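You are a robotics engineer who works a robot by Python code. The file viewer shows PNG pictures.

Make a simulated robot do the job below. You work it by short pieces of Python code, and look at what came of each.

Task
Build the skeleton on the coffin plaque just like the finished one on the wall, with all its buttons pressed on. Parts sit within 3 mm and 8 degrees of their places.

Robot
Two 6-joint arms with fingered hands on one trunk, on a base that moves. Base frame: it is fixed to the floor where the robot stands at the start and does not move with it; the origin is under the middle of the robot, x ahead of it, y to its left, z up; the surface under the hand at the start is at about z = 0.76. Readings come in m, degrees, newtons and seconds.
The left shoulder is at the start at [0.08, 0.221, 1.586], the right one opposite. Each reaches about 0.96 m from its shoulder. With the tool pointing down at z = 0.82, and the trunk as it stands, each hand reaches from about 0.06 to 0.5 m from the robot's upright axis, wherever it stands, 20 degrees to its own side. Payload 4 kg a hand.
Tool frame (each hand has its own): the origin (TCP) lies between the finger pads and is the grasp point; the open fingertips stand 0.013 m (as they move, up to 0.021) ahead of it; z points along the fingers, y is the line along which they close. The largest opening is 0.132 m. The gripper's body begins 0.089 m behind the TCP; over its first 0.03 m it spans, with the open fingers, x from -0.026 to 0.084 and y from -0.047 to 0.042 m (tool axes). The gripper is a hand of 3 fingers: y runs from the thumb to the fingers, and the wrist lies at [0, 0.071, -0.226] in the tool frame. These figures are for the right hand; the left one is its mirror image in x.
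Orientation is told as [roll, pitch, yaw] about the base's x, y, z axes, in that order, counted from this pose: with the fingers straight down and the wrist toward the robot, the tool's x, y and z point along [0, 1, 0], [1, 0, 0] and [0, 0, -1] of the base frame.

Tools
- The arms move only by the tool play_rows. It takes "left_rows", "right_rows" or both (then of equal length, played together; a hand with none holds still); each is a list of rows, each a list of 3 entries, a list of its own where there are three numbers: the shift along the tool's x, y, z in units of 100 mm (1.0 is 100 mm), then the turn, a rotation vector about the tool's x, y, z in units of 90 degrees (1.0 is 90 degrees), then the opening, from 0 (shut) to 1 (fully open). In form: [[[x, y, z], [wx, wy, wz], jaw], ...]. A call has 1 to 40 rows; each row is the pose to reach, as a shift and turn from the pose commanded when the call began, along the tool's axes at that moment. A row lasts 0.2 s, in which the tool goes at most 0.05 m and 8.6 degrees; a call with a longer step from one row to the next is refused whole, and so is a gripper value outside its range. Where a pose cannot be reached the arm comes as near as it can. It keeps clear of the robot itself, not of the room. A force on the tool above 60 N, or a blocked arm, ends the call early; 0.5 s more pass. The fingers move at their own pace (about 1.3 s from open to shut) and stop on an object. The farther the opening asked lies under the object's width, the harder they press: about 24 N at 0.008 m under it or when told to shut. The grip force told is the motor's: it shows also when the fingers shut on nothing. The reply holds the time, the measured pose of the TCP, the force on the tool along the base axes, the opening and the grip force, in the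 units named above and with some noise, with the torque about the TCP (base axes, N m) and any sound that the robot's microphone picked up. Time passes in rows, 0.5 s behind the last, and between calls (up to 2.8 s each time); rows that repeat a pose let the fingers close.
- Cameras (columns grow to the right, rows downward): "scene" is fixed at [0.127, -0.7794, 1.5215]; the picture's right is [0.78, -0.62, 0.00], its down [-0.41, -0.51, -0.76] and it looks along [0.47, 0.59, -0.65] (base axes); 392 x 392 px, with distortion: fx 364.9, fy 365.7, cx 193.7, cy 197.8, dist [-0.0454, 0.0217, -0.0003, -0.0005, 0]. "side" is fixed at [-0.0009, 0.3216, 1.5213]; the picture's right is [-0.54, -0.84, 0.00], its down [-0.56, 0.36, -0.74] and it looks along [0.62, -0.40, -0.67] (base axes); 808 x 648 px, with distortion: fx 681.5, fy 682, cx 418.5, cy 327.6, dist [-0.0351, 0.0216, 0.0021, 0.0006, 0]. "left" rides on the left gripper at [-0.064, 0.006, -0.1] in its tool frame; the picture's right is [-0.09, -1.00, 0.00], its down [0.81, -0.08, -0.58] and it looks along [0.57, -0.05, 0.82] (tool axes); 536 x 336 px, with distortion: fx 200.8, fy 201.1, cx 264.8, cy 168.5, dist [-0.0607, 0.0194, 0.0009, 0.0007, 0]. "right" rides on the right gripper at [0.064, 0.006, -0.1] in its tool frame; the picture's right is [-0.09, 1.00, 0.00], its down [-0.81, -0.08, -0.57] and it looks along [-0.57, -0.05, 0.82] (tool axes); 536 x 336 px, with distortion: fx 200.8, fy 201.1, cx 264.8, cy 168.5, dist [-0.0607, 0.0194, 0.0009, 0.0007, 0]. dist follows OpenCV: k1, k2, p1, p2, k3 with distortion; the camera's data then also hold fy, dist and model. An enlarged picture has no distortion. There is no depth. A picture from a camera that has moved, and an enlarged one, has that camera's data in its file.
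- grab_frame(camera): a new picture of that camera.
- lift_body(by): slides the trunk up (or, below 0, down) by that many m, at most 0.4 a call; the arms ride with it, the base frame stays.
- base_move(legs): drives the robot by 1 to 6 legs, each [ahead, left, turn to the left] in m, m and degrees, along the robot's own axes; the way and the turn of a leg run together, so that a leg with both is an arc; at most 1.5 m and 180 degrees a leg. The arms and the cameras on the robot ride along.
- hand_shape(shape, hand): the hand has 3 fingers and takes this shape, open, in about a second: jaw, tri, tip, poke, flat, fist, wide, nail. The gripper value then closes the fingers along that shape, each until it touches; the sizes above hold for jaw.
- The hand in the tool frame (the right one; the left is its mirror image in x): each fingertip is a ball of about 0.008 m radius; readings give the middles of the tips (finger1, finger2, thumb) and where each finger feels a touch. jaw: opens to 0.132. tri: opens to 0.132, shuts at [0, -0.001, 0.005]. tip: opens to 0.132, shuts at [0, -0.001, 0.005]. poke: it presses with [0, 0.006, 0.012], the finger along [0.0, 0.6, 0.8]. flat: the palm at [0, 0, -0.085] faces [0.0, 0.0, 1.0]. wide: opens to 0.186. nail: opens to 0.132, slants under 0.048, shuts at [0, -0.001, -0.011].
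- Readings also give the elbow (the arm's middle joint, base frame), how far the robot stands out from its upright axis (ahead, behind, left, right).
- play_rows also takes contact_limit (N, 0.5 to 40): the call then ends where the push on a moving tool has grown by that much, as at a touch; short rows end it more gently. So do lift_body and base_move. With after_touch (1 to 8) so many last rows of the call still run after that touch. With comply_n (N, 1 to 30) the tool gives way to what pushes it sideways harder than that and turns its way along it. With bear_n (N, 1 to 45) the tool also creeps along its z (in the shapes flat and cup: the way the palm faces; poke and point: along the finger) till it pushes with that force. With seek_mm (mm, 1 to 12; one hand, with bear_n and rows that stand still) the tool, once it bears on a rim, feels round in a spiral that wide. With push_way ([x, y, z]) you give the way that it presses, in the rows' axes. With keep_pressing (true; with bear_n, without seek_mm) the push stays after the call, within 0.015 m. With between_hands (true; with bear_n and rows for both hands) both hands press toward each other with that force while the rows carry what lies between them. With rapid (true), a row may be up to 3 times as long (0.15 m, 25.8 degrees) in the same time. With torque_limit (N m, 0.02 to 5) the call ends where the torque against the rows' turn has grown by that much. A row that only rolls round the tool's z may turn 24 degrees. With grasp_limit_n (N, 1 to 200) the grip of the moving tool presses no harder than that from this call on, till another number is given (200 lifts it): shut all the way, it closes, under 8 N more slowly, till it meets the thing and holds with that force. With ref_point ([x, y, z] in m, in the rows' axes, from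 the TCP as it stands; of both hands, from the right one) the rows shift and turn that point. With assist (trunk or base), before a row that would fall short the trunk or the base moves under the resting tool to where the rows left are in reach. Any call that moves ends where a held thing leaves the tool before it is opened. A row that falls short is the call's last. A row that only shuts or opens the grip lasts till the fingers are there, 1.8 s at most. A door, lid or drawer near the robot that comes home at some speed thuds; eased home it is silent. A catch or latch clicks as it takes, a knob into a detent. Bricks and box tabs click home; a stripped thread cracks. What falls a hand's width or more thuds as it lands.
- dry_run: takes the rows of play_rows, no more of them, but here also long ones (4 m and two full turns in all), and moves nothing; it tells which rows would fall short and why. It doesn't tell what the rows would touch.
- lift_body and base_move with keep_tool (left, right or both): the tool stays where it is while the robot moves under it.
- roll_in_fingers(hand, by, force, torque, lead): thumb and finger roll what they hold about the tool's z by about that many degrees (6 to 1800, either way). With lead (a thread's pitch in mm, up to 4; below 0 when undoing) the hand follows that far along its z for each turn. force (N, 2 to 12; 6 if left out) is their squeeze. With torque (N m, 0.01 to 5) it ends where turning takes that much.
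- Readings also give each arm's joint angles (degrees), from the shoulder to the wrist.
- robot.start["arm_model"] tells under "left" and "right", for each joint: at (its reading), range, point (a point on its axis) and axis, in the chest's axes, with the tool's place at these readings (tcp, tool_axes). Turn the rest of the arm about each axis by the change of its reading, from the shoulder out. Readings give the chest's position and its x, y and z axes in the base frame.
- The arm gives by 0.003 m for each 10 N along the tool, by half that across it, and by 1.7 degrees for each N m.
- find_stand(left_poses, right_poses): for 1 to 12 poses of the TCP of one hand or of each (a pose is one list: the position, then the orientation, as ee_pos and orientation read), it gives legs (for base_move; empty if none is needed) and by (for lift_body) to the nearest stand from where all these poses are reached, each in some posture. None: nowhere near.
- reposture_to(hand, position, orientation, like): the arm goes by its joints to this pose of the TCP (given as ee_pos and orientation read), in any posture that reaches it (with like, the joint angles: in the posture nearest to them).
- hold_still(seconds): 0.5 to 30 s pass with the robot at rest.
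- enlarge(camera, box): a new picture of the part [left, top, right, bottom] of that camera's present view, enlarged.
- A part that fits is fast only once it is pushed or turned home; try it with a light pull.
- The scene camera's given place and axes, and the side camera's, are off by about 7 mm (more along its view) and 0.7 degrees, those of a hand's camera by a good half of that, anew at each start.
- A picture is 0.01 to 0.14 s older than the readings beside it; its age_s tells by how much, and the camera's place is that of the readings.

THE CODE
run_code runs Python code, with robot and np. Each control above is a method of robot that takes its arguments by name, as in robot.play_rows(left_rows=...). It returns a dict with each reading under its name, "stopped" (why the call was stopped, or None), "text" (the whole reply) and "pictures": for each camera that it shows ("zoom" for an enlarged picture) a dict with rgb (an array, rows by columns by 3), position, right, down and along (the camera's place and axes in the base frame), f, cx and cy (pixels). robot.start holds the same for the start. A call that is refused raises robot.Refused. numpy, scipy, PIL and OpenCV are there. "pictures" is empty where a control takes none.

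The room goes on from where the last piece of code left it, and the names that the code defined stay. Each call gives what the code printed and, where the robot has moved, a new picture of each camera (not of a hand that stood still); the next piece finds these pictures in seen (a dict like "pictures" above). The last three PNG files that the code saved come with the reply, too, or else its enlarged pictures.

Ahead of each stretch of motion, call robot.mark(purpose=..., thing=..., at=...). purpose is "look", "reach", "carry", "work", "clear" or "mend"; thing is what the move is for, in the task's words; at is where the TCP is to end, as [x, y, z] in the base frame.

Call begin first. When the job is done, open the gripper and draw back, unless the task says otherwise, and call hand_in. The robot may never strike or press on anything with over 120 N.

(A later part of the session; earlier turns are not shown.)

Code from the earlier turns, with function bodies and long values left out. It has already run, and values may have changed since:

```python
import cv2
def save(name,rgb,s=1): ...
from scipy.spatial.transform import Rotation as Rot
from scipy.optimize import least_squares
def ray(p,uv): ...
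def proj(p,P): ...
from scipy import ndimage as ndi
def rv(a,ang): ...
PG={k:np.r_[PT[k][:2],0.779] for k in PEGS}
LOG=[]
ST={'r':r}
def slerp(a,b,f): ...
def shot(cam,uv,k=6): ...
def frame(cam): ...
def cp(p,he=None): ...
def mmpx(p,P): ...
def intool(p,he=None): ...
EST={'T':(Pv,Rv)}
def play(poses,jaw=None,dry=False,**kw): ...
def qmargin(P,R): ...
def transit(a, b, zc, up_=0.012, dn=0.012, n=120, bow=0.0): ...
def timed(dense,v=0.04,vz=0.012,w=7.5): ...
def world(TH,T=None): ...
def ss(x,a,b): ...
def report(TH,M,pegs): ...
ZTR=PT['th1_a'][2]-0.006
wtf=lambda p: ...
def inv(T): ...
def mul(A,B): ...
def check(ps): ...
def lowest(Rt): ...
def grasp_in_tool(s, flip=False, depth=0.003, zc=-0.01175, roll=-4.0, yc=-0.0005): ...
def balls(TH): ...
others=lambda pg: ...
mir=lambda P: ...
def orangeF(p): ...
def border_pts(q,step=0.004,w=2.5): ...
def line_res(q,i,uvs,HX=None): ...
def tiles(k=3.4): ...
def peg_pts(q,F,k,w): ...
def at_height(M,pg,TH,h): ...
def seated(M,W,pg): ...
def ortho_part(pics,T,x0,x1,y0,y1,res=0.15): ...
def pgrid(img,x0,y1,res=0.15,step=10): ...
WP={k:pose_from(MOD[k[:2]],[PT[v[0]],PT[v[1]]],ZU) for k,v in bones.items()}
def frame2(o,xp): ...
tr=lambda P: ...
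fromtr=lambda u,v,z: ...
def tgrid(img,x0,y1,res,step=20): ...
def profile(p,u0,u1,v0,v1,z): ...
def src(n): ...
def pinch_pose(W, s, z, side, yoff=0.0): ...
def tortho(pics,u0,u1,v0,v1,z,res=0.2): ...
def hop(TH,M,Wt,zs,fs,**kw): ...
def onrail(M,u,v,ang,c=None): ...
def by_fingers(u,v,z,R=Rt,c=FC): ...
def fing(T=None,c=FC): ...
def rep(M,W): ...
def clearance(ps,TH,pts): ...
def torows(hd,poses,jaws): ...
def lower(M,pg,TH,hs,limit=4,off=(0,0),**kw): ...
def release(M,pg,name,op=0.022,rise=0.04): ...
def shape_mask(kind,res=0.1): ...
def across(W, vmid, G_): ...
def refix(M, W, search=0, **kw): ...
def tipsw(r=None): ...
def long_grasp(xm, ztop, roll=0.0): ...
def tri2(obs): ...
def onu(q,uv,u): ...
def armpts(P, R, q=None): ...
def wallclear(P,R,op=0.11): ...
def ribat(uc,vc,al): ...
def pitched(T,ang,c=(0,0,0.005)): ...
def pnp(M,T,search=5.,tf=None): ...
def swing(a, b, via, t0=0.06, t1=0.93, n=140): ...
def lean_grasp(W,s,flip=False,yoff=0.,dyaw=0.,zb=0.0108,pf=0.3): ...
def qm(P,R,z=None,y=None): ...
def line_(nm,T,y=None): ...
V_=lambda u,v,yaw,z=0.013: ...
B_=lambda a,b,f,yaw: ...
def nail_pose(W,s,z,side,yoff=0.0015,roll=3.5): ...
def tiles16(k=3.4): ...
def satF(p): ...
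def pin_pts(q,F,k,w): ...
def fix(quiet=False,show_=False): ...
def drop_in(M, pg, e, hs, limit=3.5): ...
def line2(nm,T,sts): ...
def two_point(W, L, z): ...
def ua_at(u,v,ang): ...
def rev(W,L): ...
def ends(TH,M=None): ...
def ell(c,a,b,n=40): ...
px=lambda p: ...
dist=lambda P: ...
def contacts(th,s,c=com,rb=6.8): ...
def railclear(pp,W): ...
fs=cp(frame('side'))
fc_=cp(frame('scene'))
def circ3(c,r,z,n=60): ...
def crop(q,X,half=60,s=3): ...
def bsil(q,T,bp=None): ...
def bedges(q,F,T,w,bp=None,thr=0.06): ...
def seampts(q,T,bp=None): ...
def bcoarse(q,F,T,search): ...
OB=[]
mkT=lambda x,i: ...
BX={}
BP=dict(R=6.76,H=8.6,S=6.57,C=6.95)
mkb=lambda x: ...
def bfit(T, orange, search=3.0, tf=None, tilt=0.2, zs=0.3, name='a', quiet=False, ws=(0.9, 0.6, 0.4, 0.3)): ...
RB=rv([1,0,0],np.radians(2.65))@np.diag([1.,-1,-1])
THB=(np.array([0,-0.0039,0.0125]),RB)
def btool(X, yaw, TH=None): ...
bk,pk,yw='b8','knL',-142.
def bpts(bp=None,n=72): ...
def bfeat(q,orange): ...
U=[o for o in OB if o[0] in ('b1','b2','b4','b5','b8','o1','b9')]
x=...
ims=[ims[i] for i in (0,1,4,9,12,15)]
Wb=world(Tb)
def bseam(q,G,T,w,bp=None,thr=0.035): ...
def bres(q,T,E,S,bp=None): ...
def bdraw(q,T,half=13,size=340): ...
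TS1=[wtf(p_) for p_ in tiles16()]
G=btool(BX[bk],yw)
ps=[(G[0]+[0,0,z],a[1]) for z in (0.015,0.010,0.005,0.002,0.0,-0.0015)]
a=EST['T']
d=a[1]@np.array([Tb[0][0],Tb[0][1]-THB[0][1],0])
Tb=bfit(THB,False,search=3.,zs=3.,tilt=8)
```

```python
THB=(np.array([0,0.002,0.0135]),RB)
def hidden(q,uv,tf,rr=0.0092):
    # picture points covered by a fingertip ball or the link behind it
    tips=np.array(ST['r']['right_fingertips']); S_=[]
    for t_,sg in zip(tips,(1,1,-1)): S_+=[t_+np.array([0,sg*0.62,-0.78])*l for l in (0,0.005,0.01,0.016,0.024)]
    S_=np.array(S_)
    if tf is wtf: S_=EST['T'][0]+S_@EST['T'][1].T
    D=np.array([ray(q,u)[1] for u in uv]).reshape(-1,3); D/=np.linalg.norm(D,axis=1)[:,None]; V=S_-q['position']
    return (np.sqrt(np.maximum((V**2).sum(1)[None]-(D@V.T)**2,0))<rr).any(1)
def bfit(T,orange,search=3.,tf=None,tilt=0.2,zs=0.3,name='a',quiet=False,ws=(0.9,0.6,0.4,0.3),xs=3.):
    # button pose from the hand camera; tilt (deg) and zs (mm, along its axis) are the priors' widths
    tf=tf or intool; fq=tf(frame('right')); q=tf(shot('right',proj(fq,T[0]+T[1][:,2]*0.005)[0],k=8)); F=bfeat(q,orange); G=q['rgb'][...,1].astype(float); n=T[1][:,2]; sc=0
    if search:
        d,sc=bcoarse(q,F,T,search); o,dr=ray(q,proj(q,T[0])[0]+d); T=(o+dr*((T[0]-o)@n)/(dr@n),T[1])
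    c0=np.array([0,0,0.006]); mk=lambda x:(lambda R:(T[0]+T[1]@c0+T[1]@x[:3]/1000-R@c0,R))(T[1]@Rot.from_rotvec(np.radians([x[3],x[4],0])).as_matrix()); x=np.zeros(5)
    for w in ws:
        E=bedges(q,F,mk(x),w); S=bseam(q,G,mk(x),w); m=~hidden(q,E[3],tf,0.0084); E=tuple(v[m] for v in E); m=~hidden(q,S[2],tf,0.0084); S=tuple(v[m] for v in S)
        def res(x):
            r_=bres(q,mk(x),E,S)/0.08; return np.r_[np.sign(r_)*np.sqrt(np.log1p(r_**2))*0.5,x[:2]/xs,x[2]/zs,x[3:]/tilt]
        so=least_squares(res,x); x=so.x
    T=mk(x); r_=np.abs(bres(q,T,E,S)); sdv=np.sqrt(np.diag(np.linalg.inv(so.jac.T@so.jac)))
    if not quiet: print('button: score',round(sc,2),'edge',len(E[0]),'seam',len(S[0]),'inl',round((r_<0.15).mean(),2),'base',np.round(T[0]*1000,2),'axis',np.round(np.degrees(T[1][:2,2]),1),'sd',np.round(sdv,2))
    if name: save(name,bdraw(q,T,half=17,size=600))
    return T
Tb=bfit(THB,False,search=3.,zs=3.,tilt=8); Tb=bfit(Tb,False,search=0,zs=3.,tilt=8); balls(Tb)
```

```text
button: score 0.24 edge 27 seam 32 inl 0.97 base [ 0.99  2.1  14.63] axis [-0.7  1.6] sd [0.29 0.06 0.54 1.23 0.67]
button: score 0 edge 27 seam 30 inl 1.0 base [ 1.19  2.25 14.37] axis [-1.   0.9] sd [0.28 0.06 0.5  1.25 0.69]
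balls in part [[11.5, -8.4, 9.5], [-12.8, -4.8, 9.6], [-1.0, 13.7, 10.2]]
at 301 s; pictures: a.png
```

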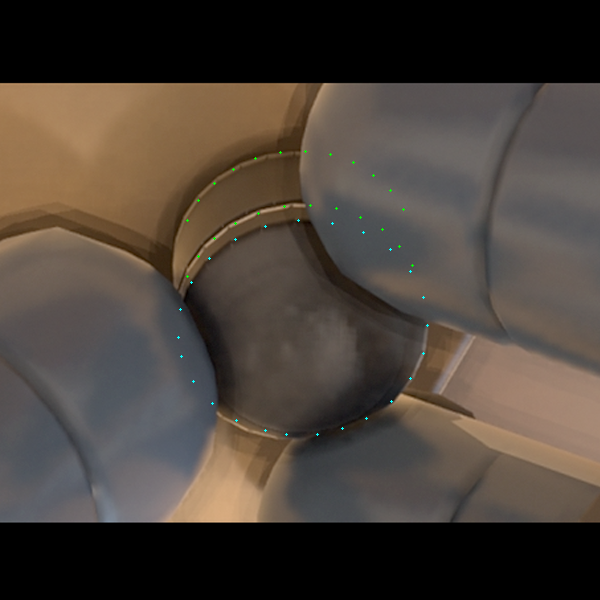

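```python
for i,r in enumerate(LOG):
    tt=r.get('right_touch')
    if tt and any(t is not None for t in tt):
        c=np.array(r['right_fingertips'])*1000
        try:
            rel=[None if t is None else np.round(np.array(t)*1000-c_,1).tolist() for t,c_ in zip(tt,c)]
        except Exception as ex: rel=tt
        if any(x_ is not None and x_[2]>2.2 for x_ in rel): print(i,r['t'],'op',round(r['right_opening']*1000,1),'g',r['right_grasp_force'],'Fz',r['right_contact_force'][2],'cz',np.round(c[:,2],1),rel)
```

```text
7 17.9 op 20.9 g 0.1 Fz 1.1 cz [5.5 5.3 4.3] [None, None, [0.5, -1.7, 10.2]]
8 19.5 op 7.4 g 5.0 Fz 3.8 cz [4.9 5.8 4.2] [[0.5, -5.5, 4.5], [0.3, -5.4, 3.7], [0.2, 2.3, 4.3]]
13 28.9 op 16.6 g 0.1 Fz 1.9 cz [-11.   -9.  -12.2] [None, None, [0.5, 0.5, 11.2]]
14 30.6 op 7.5 g 3.4 Fz 3.5 cz [-10.3 -11.1 -12.9] [[0.8, -7.1, 2.2], [2.0, -6.3, 3.5], [-0.3, 5.2, 4.9]]
15 31.7 op 5.9 g 3.5 Fz 1.2 cz [-12.5 -10.9 -12.4] [None, [4.4, -6.1, 7.0], [0.8, 4.5, 9.1]]
16 32.7 op 5.5 g 3.0 Fz 0.3 cz [-12.5 -11.3 -12.7] [None, [5.4, -6.0, 7.1], [-4.3, 4.6, 10.1]]
17 36.8 op 5.4 g 3.1 Fz -0.7 cz [-12.5 -11.3 -11.7] [None, [-3.0, -5.6, 7.2], [-1.8, 2.0, 8.3]]
18 38.8 op 5.6 g 2.2 Fz 0.7 cz [-12.5  -9.9 -12.8] [None, [-3.7, -6.2, 6.5], [-3.6, 3.4, 10.8]]
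21 45.7 op 20.6 g 0.0 Fz 0.9 cz [-10.6 -11.4 -11.7] [None, None, [-4.0, 1.3, 11.4]]
22 48.0 op 9.0 g 10.6 Fz 5.1 cz [-10.5 -10.9 -12.8] [[0.3, -6.5, -0.5], [0.5, -5.8, 0.8], [0.4, 5.4, 3.2]]
23 50.6 op 2.3 g 10.0 Fz 1.1 cz [-10.4 -10.5 -15.1] [[-3.2, -5.4, 5.4], [1.5, -5.9, 6.1], [1.5, 3.3, 8.8]]
27 59.6 op 6.0 g 4.4 Fz 5.2 cz [-11.1 -10.7 -14.8] [[-0.8, -3.8, 7.1], [0.2, -5.3, 6.8], [2.2, 3.9, 10.1]]
28 60.5 op 4.9 g 5.1 Fz 0.4 cz [-11.1 -10.7 -13.1] [[-0.2, -5.4, 7.3], [0.0, -6.7, 7.0], [-0.4, 2.8, 9.7]]
30 65.0 op 17.1 g 0.0 Fz 1.6 cz [-11.2  -9.9 -12.1] [None, None, [-1.6, -9.6, 3.1]]
31 66.3 op 5.0 g 3.8 Fz 6.0 cz [-11.2 -11.1 -13.1] [[1.0, -4.4, 7.4], [0.6, -5.1, 6.6], [0.1, 2.7, 7.7]]
38 80.9 op 8.4 g 6.4 Fz 2.8 cz [-11.3 -11.2 -12.1] [[-1.8, -6.0, 0.0], [0.2, -6.2, 0.7], [-0.1, 4.8, 3.5]]
41 89.8 op 17.7 g 0.0 Fz 1.1 cz [-10.9 -10.5 -12.1] [None, None, [1.2, -7.9, 3.8]]
42 91.2 op 3.4 g 3.9 Fz 3.4 cz [ -9.9 -10.  -13.4] [[-1.2, -6.1, 7.3], [-0.2, -4.6, 7.2], [0.2, 2.0, 8.6]]
43 92.6 op 2.4 g 4.0 Fz 2.9 cz [-11.  -10.8 -12. ] [[0.1, -6.1, 8.5], [-0.2, -6.6, 7.8], [1.5, 1.7, 9.0]]
46 99.0 op 130.9 g 0.1 Fz 0.3 cz [5.1 5.4 4.4] [None, [-0.3, 4.0, 6.3], None]
47 101.2 op 131.6 g 0.1 Fz 2.3 cz [5.5 5.2 4.4] [[-0.9, 0.0, 6.8], [-0.2, 0.5, 6.9], None]
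65 148.3 op 28.0 g 0.0 Fz 2.3 cz [-11.1 -10.9 -12.3] [None, None, [-6.1, 2.4, 11.0]]
66 150.4 op 18.3 g 5.8 Fz 4.0 cz [-12.1 -12.5 -13.6] [[-4.3, -5.1, 0.9], [0.4, 22.4, 3.6], [0.3, 6.7, -0.8]]
74 170.4 op 105.7 g 0.0 Fz 1.0 cz [4.9 5.1 4.6] [None, None, [0.4, 0.2, 7.9]]
75 171.5 op 98.9 g 2.9 Fz 1.6 cz [6.6 4.9 3.4] [[-3.0, -3.7, 1.3], [5.5, -4.1, 3.5], [-0.2, 5.8, 4.4]]
76 174.2 op 95.8 g 2.8 Fz 2.4 cz [5.1 4.8 4.1] [[-3.6, -3.2, 4.5], [5.3, -2.9, 5.5], [0.1, 4.5, 4.9]]
83 199.2 op 25.2 g 0.1 Fz 2.0 cz [-11.   -9.8 -12. ] [None, None, [4.6, 1.7, 10.5]]
84 201.0 op 11.7 g 5.9 Fz 4.1 cz [-10.3 -11.4 -13.8] [[0.1, -6.5, -1.8], [0.7, -6.5, 0.7], [0.7, 6.0, 4.6]]
94 224.2 op 16.6 g 0.0 Fz 2.0 cz [-10.1  -9.7 -12.2] [None, None, [-2.3, 2.3, 11.1]]
95 225.1 op 6.2 g 3.7 Fz 1.0 cz [-11.5 -10.9 -12.8] [[-1.2, -5.9, 5.9], [0.8, -5.9, 5.1], [0.0, 5.5, 5.4]]
96 225.8 op 5.0 g 3.7 Fz 0.3 cz [-11.5 -10.9 -13.2] [None, [4.7, -6.2, 7.2], [-3.1, 2.0, 9.4]]
97 226.1 op 4.9 g 3.8 Fz 0.0 cz [-11.5 -10.6 -14.6] [[4.1, -4.4, 6.3], [4.9, -5.8, 6.8], [-2.7, 3.4, 10.9]]
98 227.7 op 4.0 g 4.4 Fz 0.7 cz [-11.5 -10.6 -13.5] [[1.6, -5.0, 7.9], [1.2, -5.6, 7.0], [0.3, 2.2, 10.1]]
99 230.0 op 20.6 g 0.0 Fz 1.4 cz [-10.6 -10.9 -11.7] [None, None, [-0.7, 0.6, 10.6]]
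107 253.3 op 69.0 g 2.0 Fz 2.2 cz [3.1 2.9 2.8] [[0.2, -6.3, 3.8], None, [1.4, 0.2, 6.9]]
108 256.9 op 68.6 g 2.1 Fz 0.8 cz [3.1 2.9 2.8] [[0.2, -6.2, 3.2], None, [0.6, 6.4, 2.9]]
113 268.5 op 64.8 g 1.2 Fz 2.0 cz [ 0.7  1.4 -1.2] [[-3.9, -5.6, -0.2], [5.8, -4.9, -0.7], [-0.3, 5.1, 3.4]]
125 300.7 op 4.7 g 3.7 Fz 3.0 cz [4.8 5.1 4. ] [[-5.9, -3.9, 1.4], [6.6, -2.6, 0.5], [2.3, 4.2, 4.7]]
at 301 s; pictures: none, as the robot has not moved
```

```python
a=EST['T']; robot.mark(purpose='carry',thing='black button',at=btool(PG[pk]+[0,0,0.0175],yw)[0].tolist())
Tb0=Tb; play([(a[0]+[0,0,0.002],a[1]),(a[0]+[0,0,0.004],a[1])],grasp_limit_n=1.2); print(ST['r']['right_fingertips'])
Tb=bfit(Tb0,False,search=2.,zs=3.,tilt=8); Tb=bfit(Tb,False,search=0,zs=3.,tilt=8); balls(Tb)
```

```text
t 301.6 stop None pos [0.517, -0.2765, 0.7881] ori [-0.1, -2.6, -142.1] F [-0.8, 1.1, -0.1] open 0.0047 grip 1.8 chest 1.4198
   > right_touch: [[0.0069, 0.0067, 0.0072], [-0.0055, 0.0056, 0.0069], [0.0025, -0.0048, 0.0067]]
   > right joints allow a turn about the tool's z of: [50.0, -50.0]
[[0.0116, 0.0118, 0.0054], [-0.0118, 0.0074, 0.0049], [0.0, -0.0113, 0.004]]
button: score 0.25 edge 32 seam 35 inl 1.0 base [ 0.55  2.18 15.57] axis [0.9 2.1] sd [0.23 0.05 0.42 1.07 0.59]
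button: score 0 edge 32 seam 36 inl 0.99 base [ 0.52  2.1  15.52] axis [1.1 2.5] sd [0.21 0.05 0.42 1.04 0.55]
balls in part [[10.9, -9.2, 10.7], [-12.5, -4.8, 10.6], [-0.7, 13.9, 10.9]]
at 302 s; pictures: scene, right, side, a.png
```

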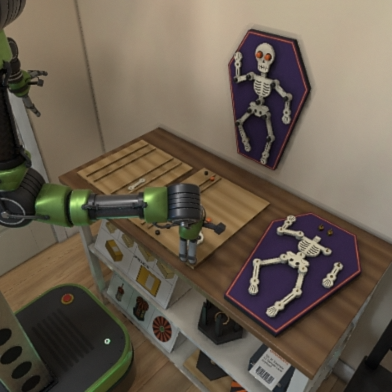

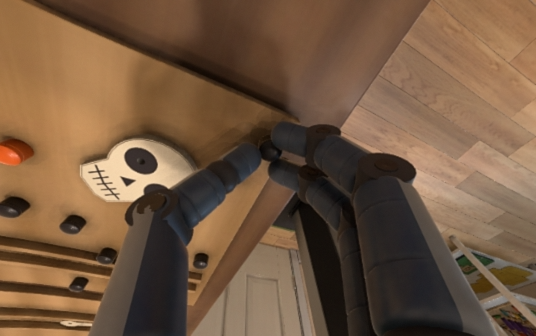

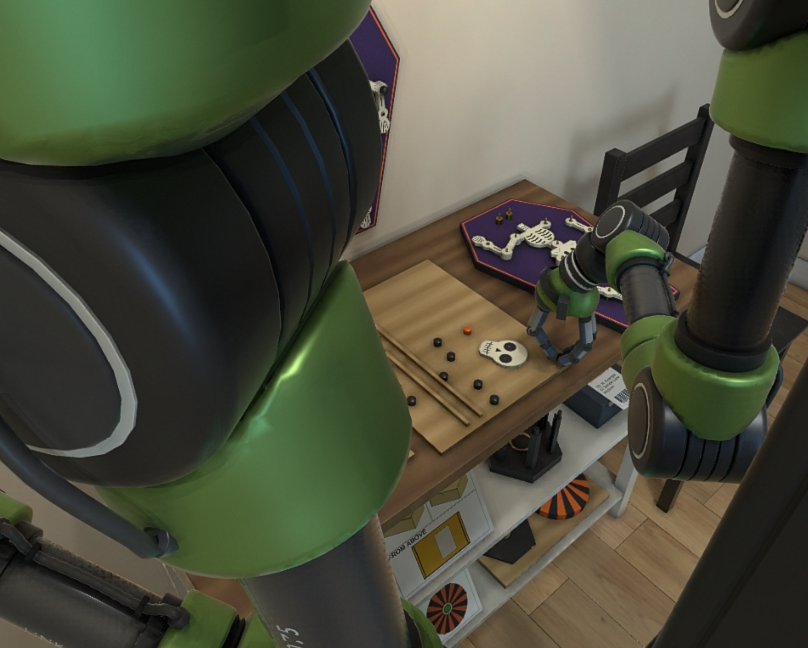

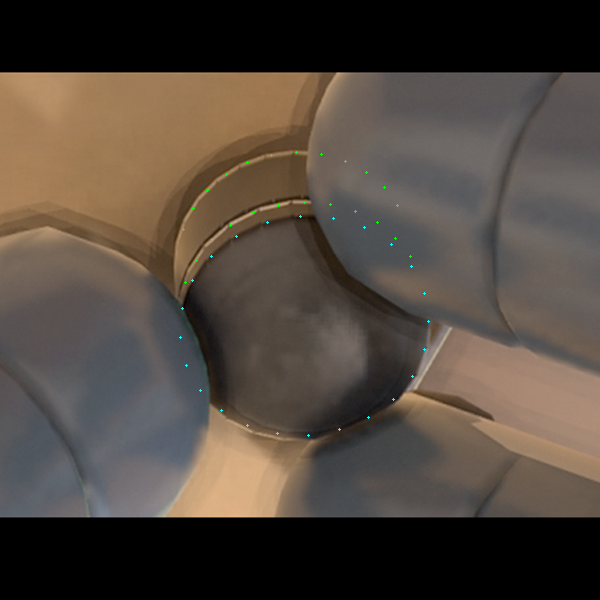

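```python
save('a',tortho(TS1,445,500,-375,-325,ZTR,0.08))
Wb=world(Tb); print(tr(Wb[0]),(Wb[0][2]-ZTR)*1000)
save('b',pgrid(ortho_part(TS1,(np.r_[WP['sk'][0][:2],ZTR+0.006],WP['sk'][1]),-55,40,-40,40,0.1),-55,40,0.1))
```

```text
[ 471.5938 -343.6026] 3.816431701258116
at 302 s; pictures: a.png, b.png
```

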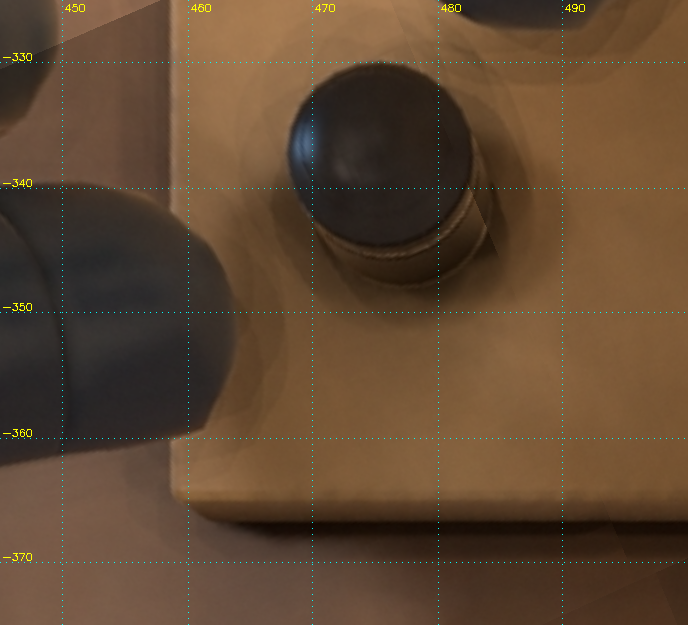

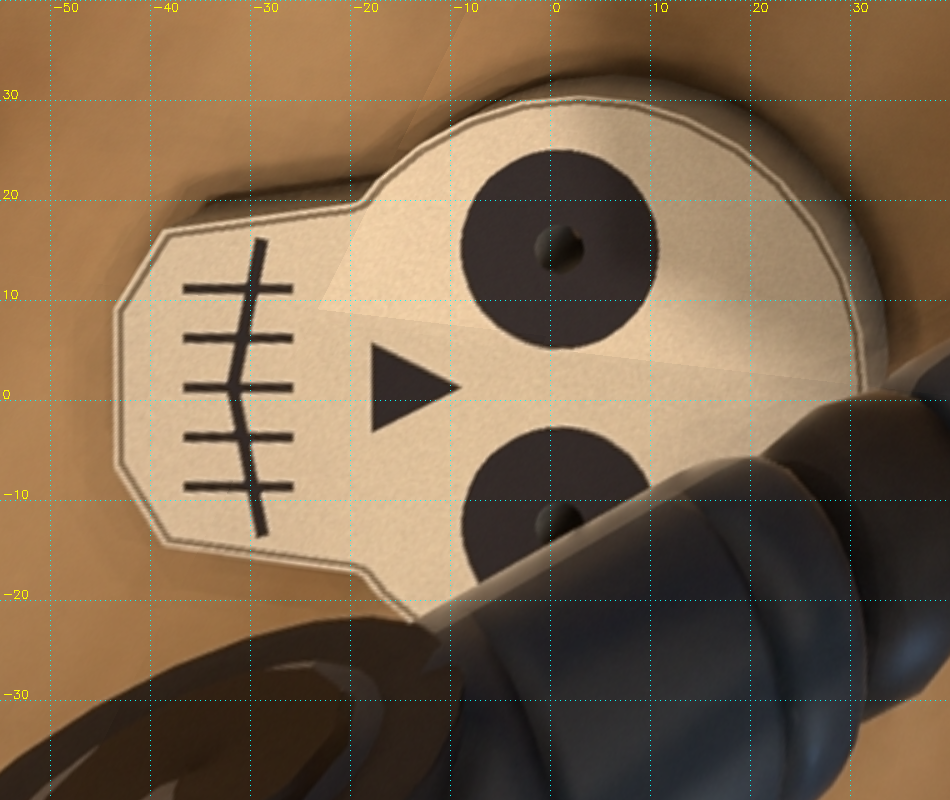

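```python
CORN=np.array([458.7,-364.3]); THB=(np.array([0.0005,0.002,0.0143]),RB); THB0=(np.r_[Tb[0][:2],0.0143],RB)
a=EST['T']; X1=fromtr(*(CORN+[4,4]),ZTR); b=btool(X1,-127.3,THB0); z0=a[0][2]-0.0035
a1=(np.r_[a[0][:2],z0],a[1]); b1=(np.r_[b[0][:2],z0],b[1])
ps=[a1,a1]+[slerp(a1,b1,f) for f in (0.15,0.45,0.78,1.0)]
robot.mark(purpose='work',thing='black button',at=b[0].tolist())
play(ps,bear_n=3,grasp_limit_n=1.3); print(ST['r']['right_fingertips'])
Tb=bfit(THB0,False,search=2.,zs=3.,tilt=8); Tb=bfit(Tb,False,search=0,zs=3.,tilt=8); balls(Tb)
Wb=world(Tb); print(tr(Wb[0]),(Wb[0][2]-ZTR)*1000)
save('b',tortho([wtf(shot('right',(268,140),k=4))],445,500,-385,-335,ZTR,0.08))
```

```text
t 303.4 stop None pos [0.5085, -0.2944, 0.7841] ori [0.0, -2.4, -127.2] F [0.2, 0.8, 2.9] open 0.0049 grip 1.4 chest 1.4198
   > right_touch: [[0.007, 0.0073, 0.0056], [-0.0048, 0.0058, 0.0057], [0.0015, -0.0088, 0.0105]]
   > right joints allow a turn about the tool's z of: [70.0, -30.0]
[[0.0116, 0.0118, 0.0054], [-0.0118, 0.0074, 0.0049], [0.0, -0.0113, 0.004]]
button: score 0.24 edge 32 seam 35 inl 0.99 base [ 0.88  2.17 14.58] axis [0.  2.3] sd [0.22 0.05 0.42 1.09 0.57]
button: score 0 edge 32 seam 35 inl 0.99 base [ 0.85  2.15 14.59] axis [0.1 2.4] sd [0.22 0.05 0.41 1.04 0.55]
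balls in part [[10.7, -9.3, 9.6], [-12.7, -4.8, 9.9], [-0.9, 13.9, 10.0]]
[ 461.6059 -360.9227] 0.7391650320761611
at 303 s; pictures: scene, right, side, a.png, b.png
```

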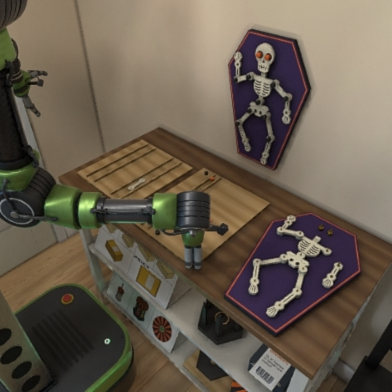

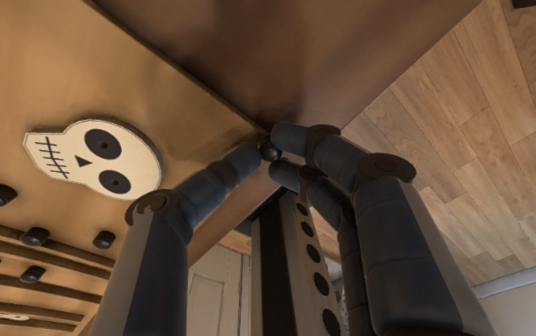

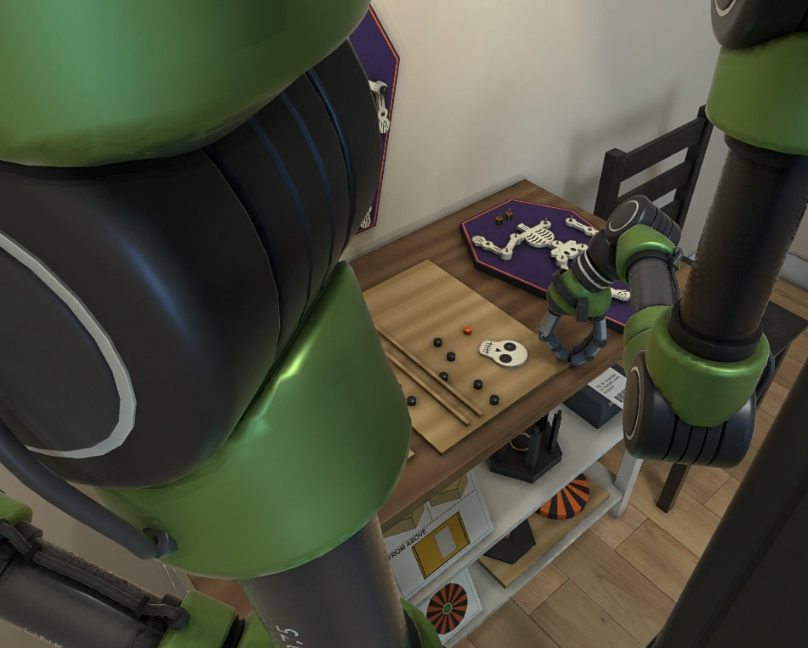

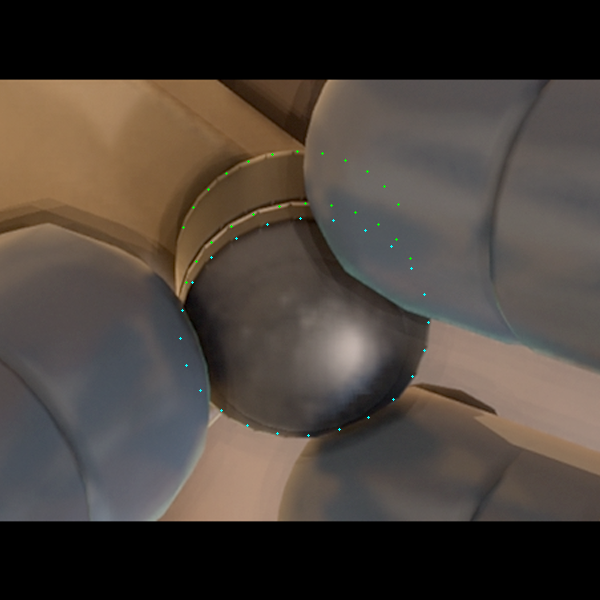

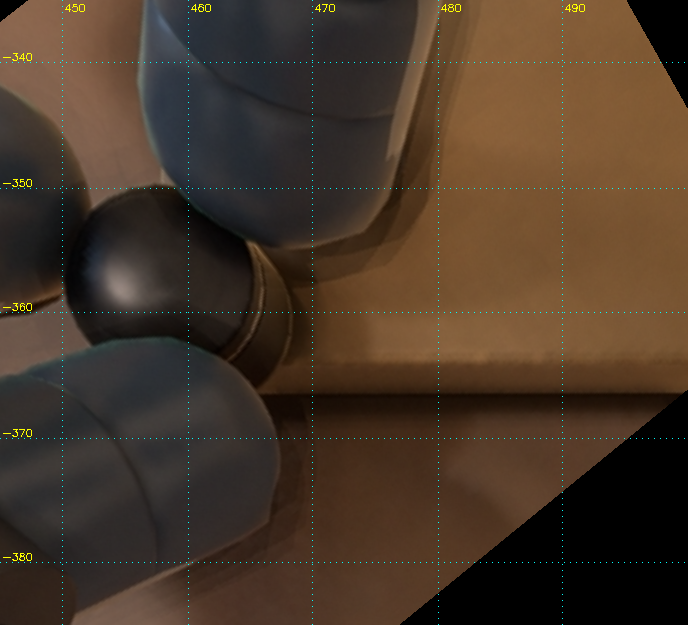

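```python
def rocked(a,piv,deg,dz=0.):
    R=a[1]@rv([1,0,0],np.radians(deg)); return a[0]+a[1]@piv-R@piv+[0,0,dz],R
a=EST['T']; piv=np.array([0,-0.0125,0.004])
ps=[rocked(a,piv,11.5*f,-0.0005*f) for f in (0.25,0.65,1.0)]; print([round(qmargin(*p_)) for p_ in ps])
play(ps,bear_n=4.5); print(ST['r']['right_fingertips'])
Tb=bfit(mul(inv(EST['T']),Wb),False,search=2.,zs=3.,tilt=10); Tb=bfit(Tb,False,search=0,zs=3.,tilt=8); balls(Tb)
```

```text
[21, 19, 18]
t 304.6 stop None pos [0.5075, -0.2956, 0.7824] ori [-0.1, 8.7, -127.3] F [-0.7, -0.5, 3.9] open 0.0054 grip 1.2 chest 1.4198
   > right_touch: [[0.007, 0.0065, 0.005], [-0.0046, 0.0056, 0.0049], [0.0003, -0.0058, 0.0056]]
   > right joints allow a turn about the tool's z of: [80.0, -30.0]
[[0.0114, 0.0106, 0.0051], [-0.0118, 0.0074, 0.0049], [-0.0005, -0.0121, 0.0042]]
button: score 0.23 edge 30 seam 20 inl 0.98 base [ 0.73  3.33 12.37] axis [-0.1 -9.3] sd [0.41 0.2  0.75 1.9  0.71]
button: score 0 edge 30 seam 19 inl 1.0 base [ 0.66  3.33 12.47] axis [-0.1 -9.2] sd [0.39 0.2  0.72 1.81 0.69]
balls in part [[10.7, -8.4, 6.1], [-12.5, -5.2, 6.8], [-1.1, 13.9, 10.6]]
at 305 s; pictures: scene, right, side, a.png
```

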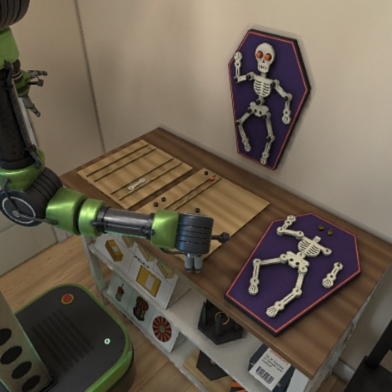

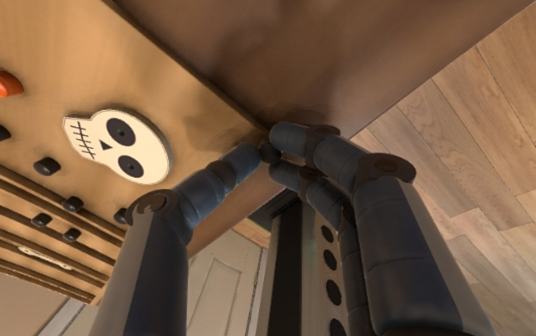

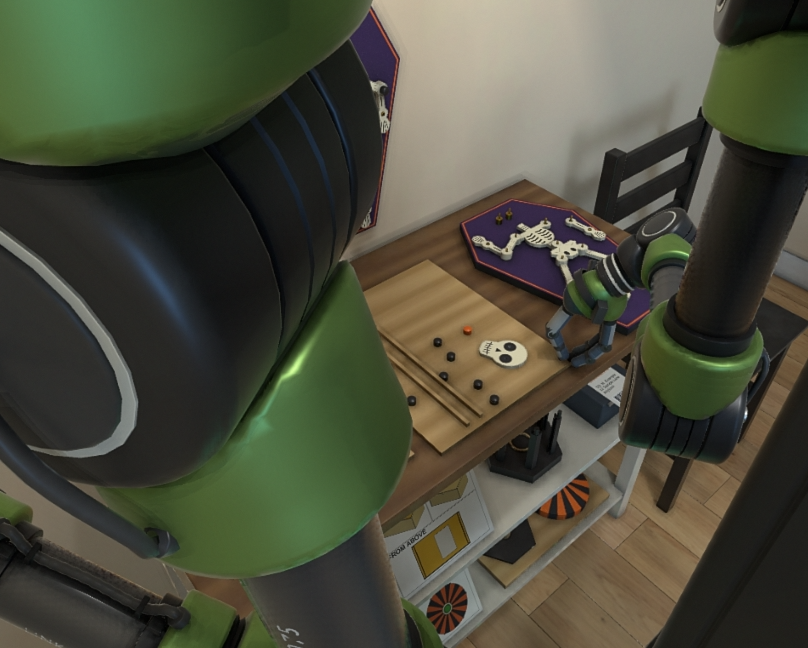

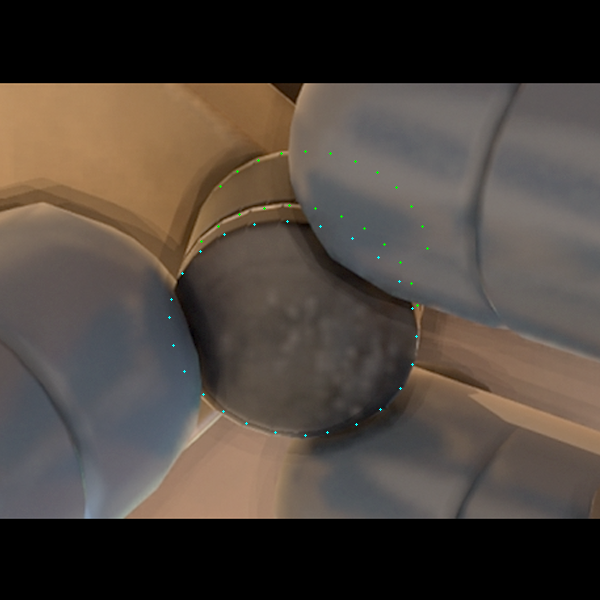

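```python
a=EST['T']
ps=[rocked(a,piv,3*f,-0.001*f) for f in (0.6,1.0)]
play(ps,bear_n=6); Tb=bfit(Tb,False,search=2.,zs=3.,tilt=10,name=None); Tb=bfit(Tb,False,search=0,zs=3.,tilt=8,name=None); balls(Tb)
a=EST['T']; robot.mark(purpose='carry',thing='black button',at=btool(PG[pk]+[0,0,0.0175],yw)[0].tolist())
play([(a[0]+[0,0,z],rocked(a,piv,-g)[1]) for z,g in ((0.003,0),(0.006,3),(0.008,7))],grasp_limit_n=1.6)
Tb=bfit(Tb,False,search=2.,zs=3.,tilt=10,name=None); Tb=bfit(Tb,False,search=0,zs=3.,tilt=8); balls(Tb)
```

```text
t 305.4 stop None pos [0.5079, -0.2958, 0.7811] ori [0.0, 11.5, -127.1] F [0.9, -0.3, 4.2] open 0.005 grip 1.7 chest 1.4198
   > right_touch: [[0.0066, 0.0071, 0.0054], [-0.0049, 0.005, 0.0049], [0.0007, -0.0053, 0.0038]]
   > right joints allow a turn about the tool's z of: [80.0, -30.0]
button: score 0.23 edge 32 seam 23 inl 0.98 base [ 0.75  3.42 10.93] axis [  0.  -12.1] sd [0.39 0.19 0.71 1.56 0.64]
button: score 0 edge 32 seam 23 inl 0.98 base [ 0.72  3.37 10.98] axis [  0.2 -11.9] sd [0.36 0.21 0.65 1.54 0.62]
balls in part [[10.7, -8.3, 4.3], [-12.5, -5.2, 5.1], [-1.2, 13.7, 9.8]]
t 306.5 stop None pos [0.5084, -0.2943, 0.7868] ori [-0.3, 4.9, -127.2] F [-0.2, -0.8, -0.2] open 0.0046 grip 1.8 chest 1.4198
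   > right_touch: [[0.007, 0.007, 0.006], [-0.0057, 0.0053, 0.0064], [0.0015, -0.0037, 0.0055]]
   > right joints allow a turn about the tool's z of: [80.0, -30.0]
button: score 0.2 edge 37 seam 24 inl 0.98 base [-0.    4.06 12.73] axis [  5.1 -11.7] sd [0.34 0.2  0.62 1.62 0.59]
button: score 0 edge 36 seam 26 inl 0.94 base [-0.15  3.88 12.94] axis [  5.4 -10.5] sd [0.28 0.19 0.63 1.66 0.58]
balls in part [[11.7, -9.9, 7.0], [-12.3, -4.9, 6.1], [-1.4, 14.1, 11.5]]
at 307 s; pictures: scene, right, side, a.png
```

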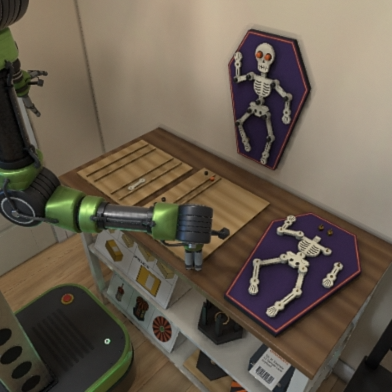

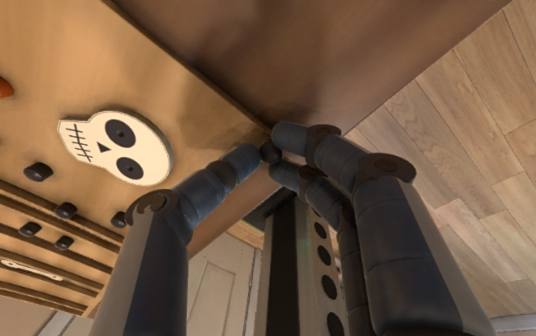

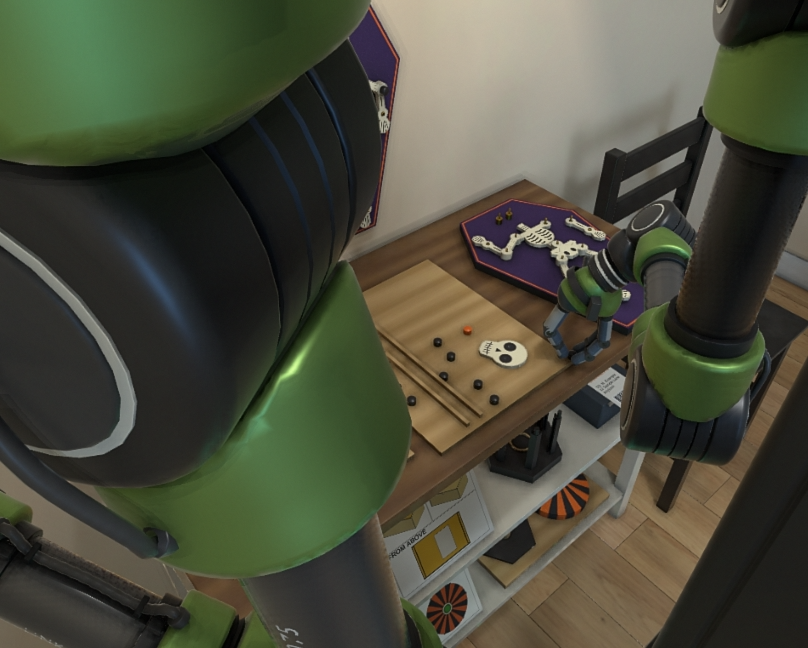

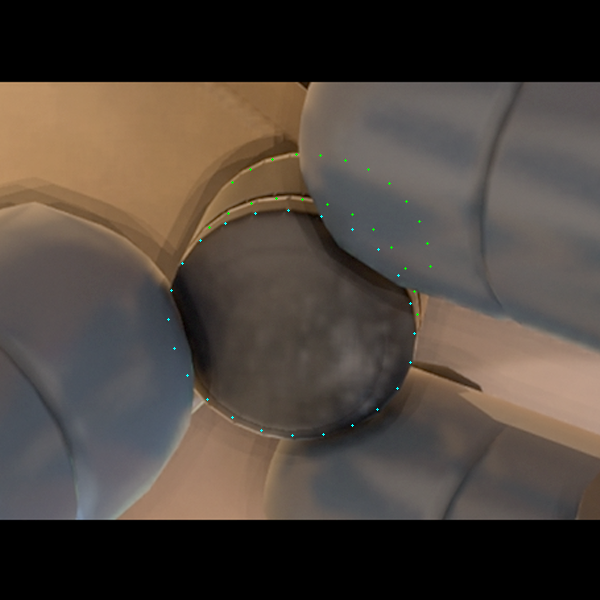

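```python
Wb=world(Tb); ims=[]
for q0,cam in ((fs,'side'),(fc_,'scene')):
    q=cp(shot(cam,proj(q0,Wb[0]+[0,0,.008])[0],k=14 if cam=='side' else 8)); ims.append(bdraw(q,Wb,half=26,size=560))
save('b',np.hstack(ims))
Z0=robot.enlarge(camera='right',box=[235,125,302,167])['pictures']['zoom']; save('a',(255*(Z0['rgb']/255.)**0.7).astype(np.uint8),2)
```

```text
at 307 s; pictures: b.png, a.png
```

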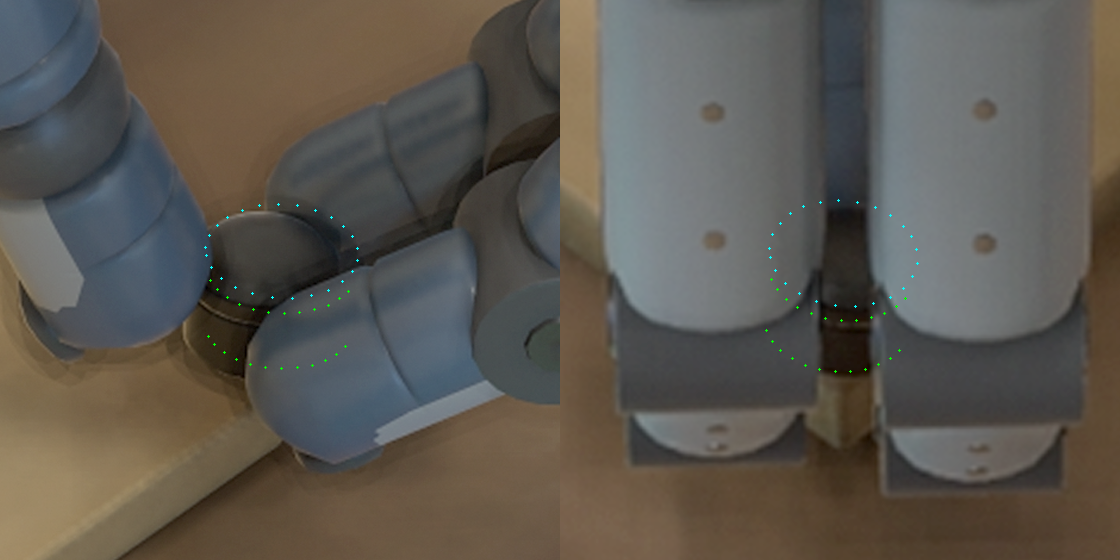

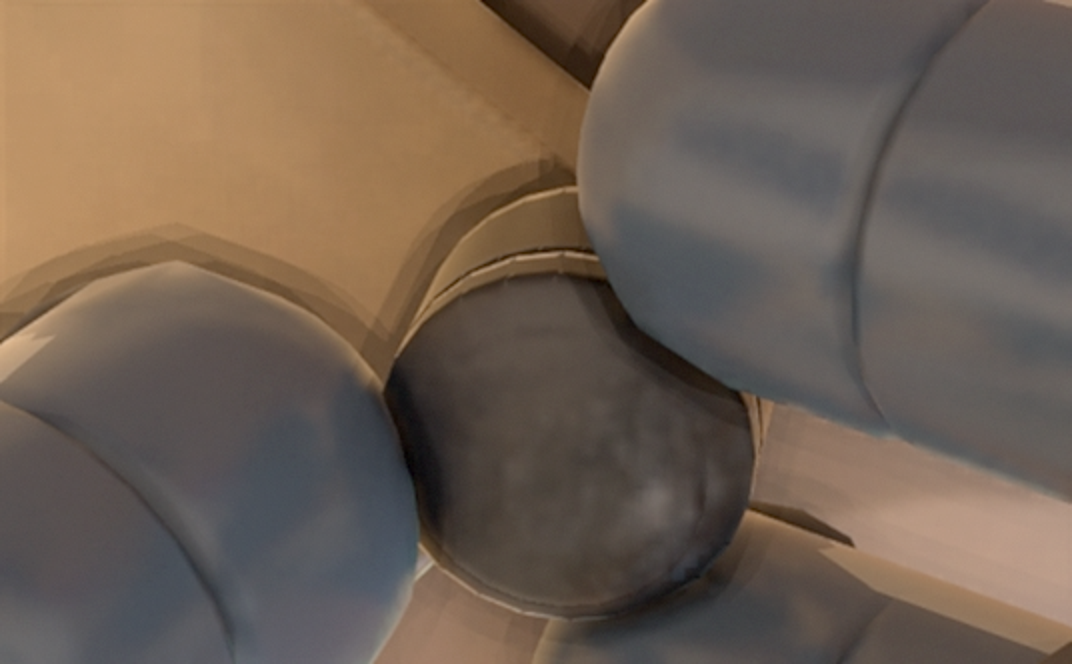

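```python
a=EST['T']
play([(a[0]+[0,0,0.002],rocked(a,piv,-2)[1])])
Tb=bfit(Tb,False,search=2.,zs=3.,tilt=10,name=None); Tb=bfit(Tb,False,search=0,zs=3.,tilt=8,name='b'); balls(Tb)
Z1=robot.enlarge(camera='right',box=[235,125,302,167])['pictures']['zoom']; save('a',(255*(Z1['rgb']/255.)**0.7).astype(np.uint8),2)
```

```text
t 307.2 stop None pos [0.5096, -0.2948, 0.788] ori [-0.5, 3.1, -127.2] F [0.8, 0.2, 0.9] open 0.0046 grip 1.7 chest 1.4198
   > right_touch: [[0.007, 0.0069, 0.006], [-0.005, 0.0054, 0.0072], [0.0013, -0.004, 0.006]]
   > right joints allow a turn about the tool's z of: [80.0, -30.0]
button: score 0.21 edge 36 seam 25 inl 0.97 base [-0.14  3.87 12.93] axis [  5.4 -10.4] sd [0.28 0.18 0.65 1.67 0.58]
button: score 0 edge 35 seam 26 inl 0.97 base [-0.18  3.84 12.99] axis [  5.4 -10.2] sd [0.27 0.17 0.63 1.61 0.57]
balls in part [[11.8, -9.9, 7.2], [-12.3, -5.0, 6.2], [-1.4, 14.1, 11.4]]
at 307 s; pictures: scene, side, b.png, a.png
```

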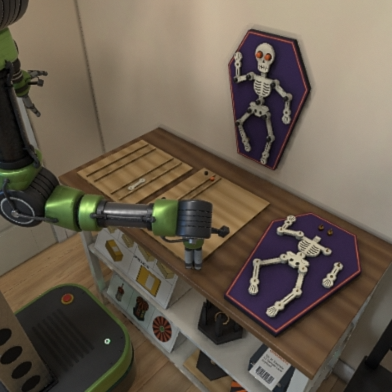

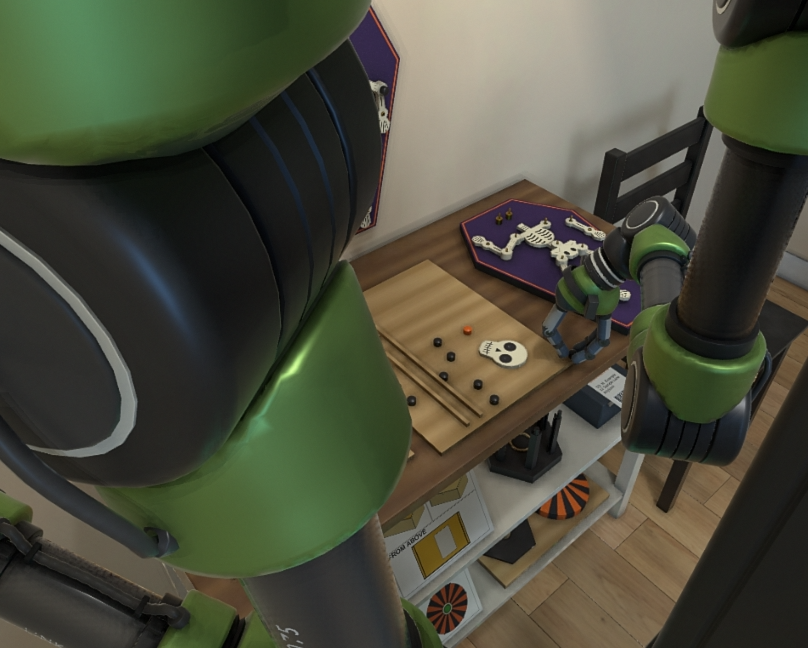

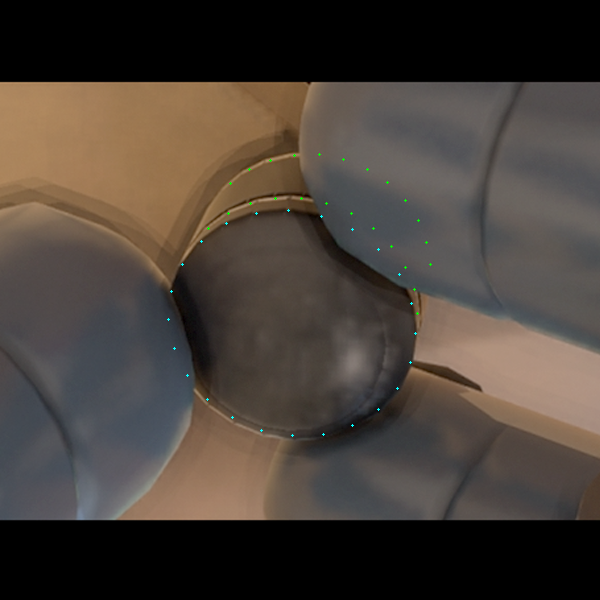

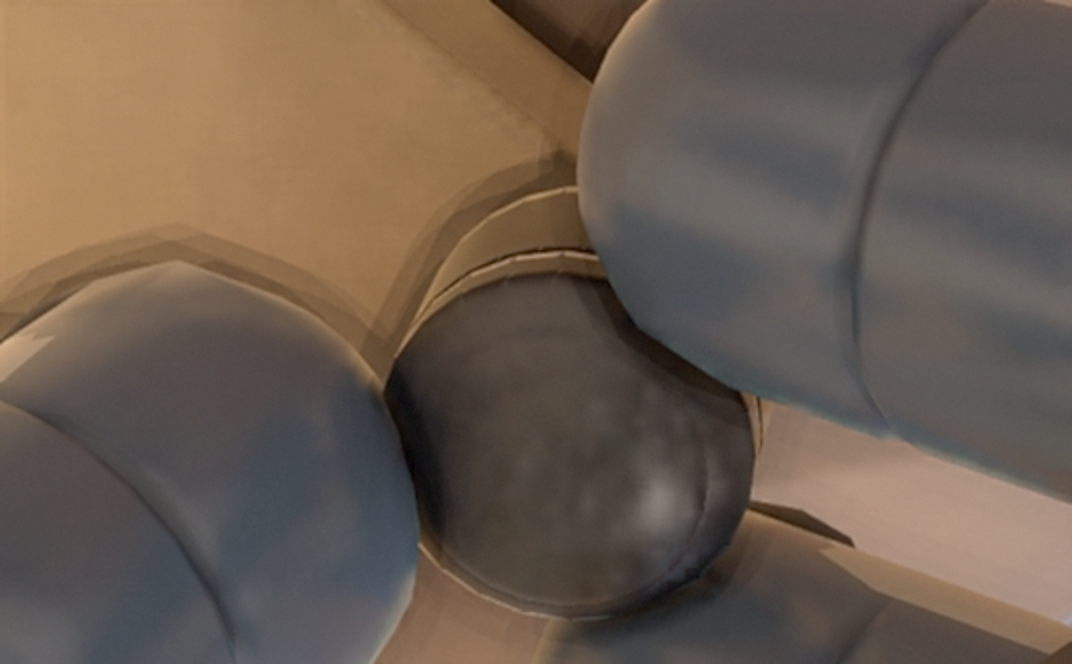

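```python
def breport(Tb,pk):
    W=world(Tb); e=(W[0]-PG[pk])*1000; print('button base vs pin',np.round(e,2),'tilt',np.round(np.degrees(W[1][:2,2]),1)); return e
b=btool(PG[pk]+[0,0,0.030],yw,Tb); ps=timed(transit(EST['T'],b,0.83),v=0.04); check(ps)
play(ps); T=fix(show_=True)
Tb=bfit(Tb,False,search=0,zs=0.5,tilt=3); balls(Tb); eb=breport(Tb,pk)
```

```text
rows 10 margin 14.8 end 31.3 max tilt 11.6 | every row is in reach
t 309.5 stop None pos [0.6303, -0.4026, 0.8177] ori [5.1, 10.3, -141.7] F [-0.4, -0.1, -0.3] open 0.0046 grip 1.4 chest 1.4203
   > right_touch: [[0.007, 0.0076, 0.0057], [-0.0052, 0.006, 0.0062], [0.0015, -0.0044, 0.0055]]
   > right joints allow a turn about the tool's z of: [70.0, -60.0]
fix: lines [2, 3, 4] pegs ['anL', 'elL', 'hipL'] parts ['faL', 'pel', 'shL', 'shR', 'thL', 'uaL'] med 0.13 sd [0.08 0.08 0.04] pose [ 0.628  -0.4033  0.8181] [   5.07   10.35 -141.62] vs est [ 0.1   0.1  -3.25]
button: score 0 edge 25 seam 22 inl 0.87 base [ 0.    3.7  12.72] axis [ 5.7 -9.3] sd [0.19 0.13 0.42 1.45 0.75]
balls in part [[11.6, -9.9, 7.1], [-12.4, -5.0, 5.9], [-1.6, 14.2, 10.9]]
button base vs pin [ 0.21  0.14 27.05] tilt [-0.3 -1.2]
at 310 s; pictures: scene, right, side, r.png, a.png
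```

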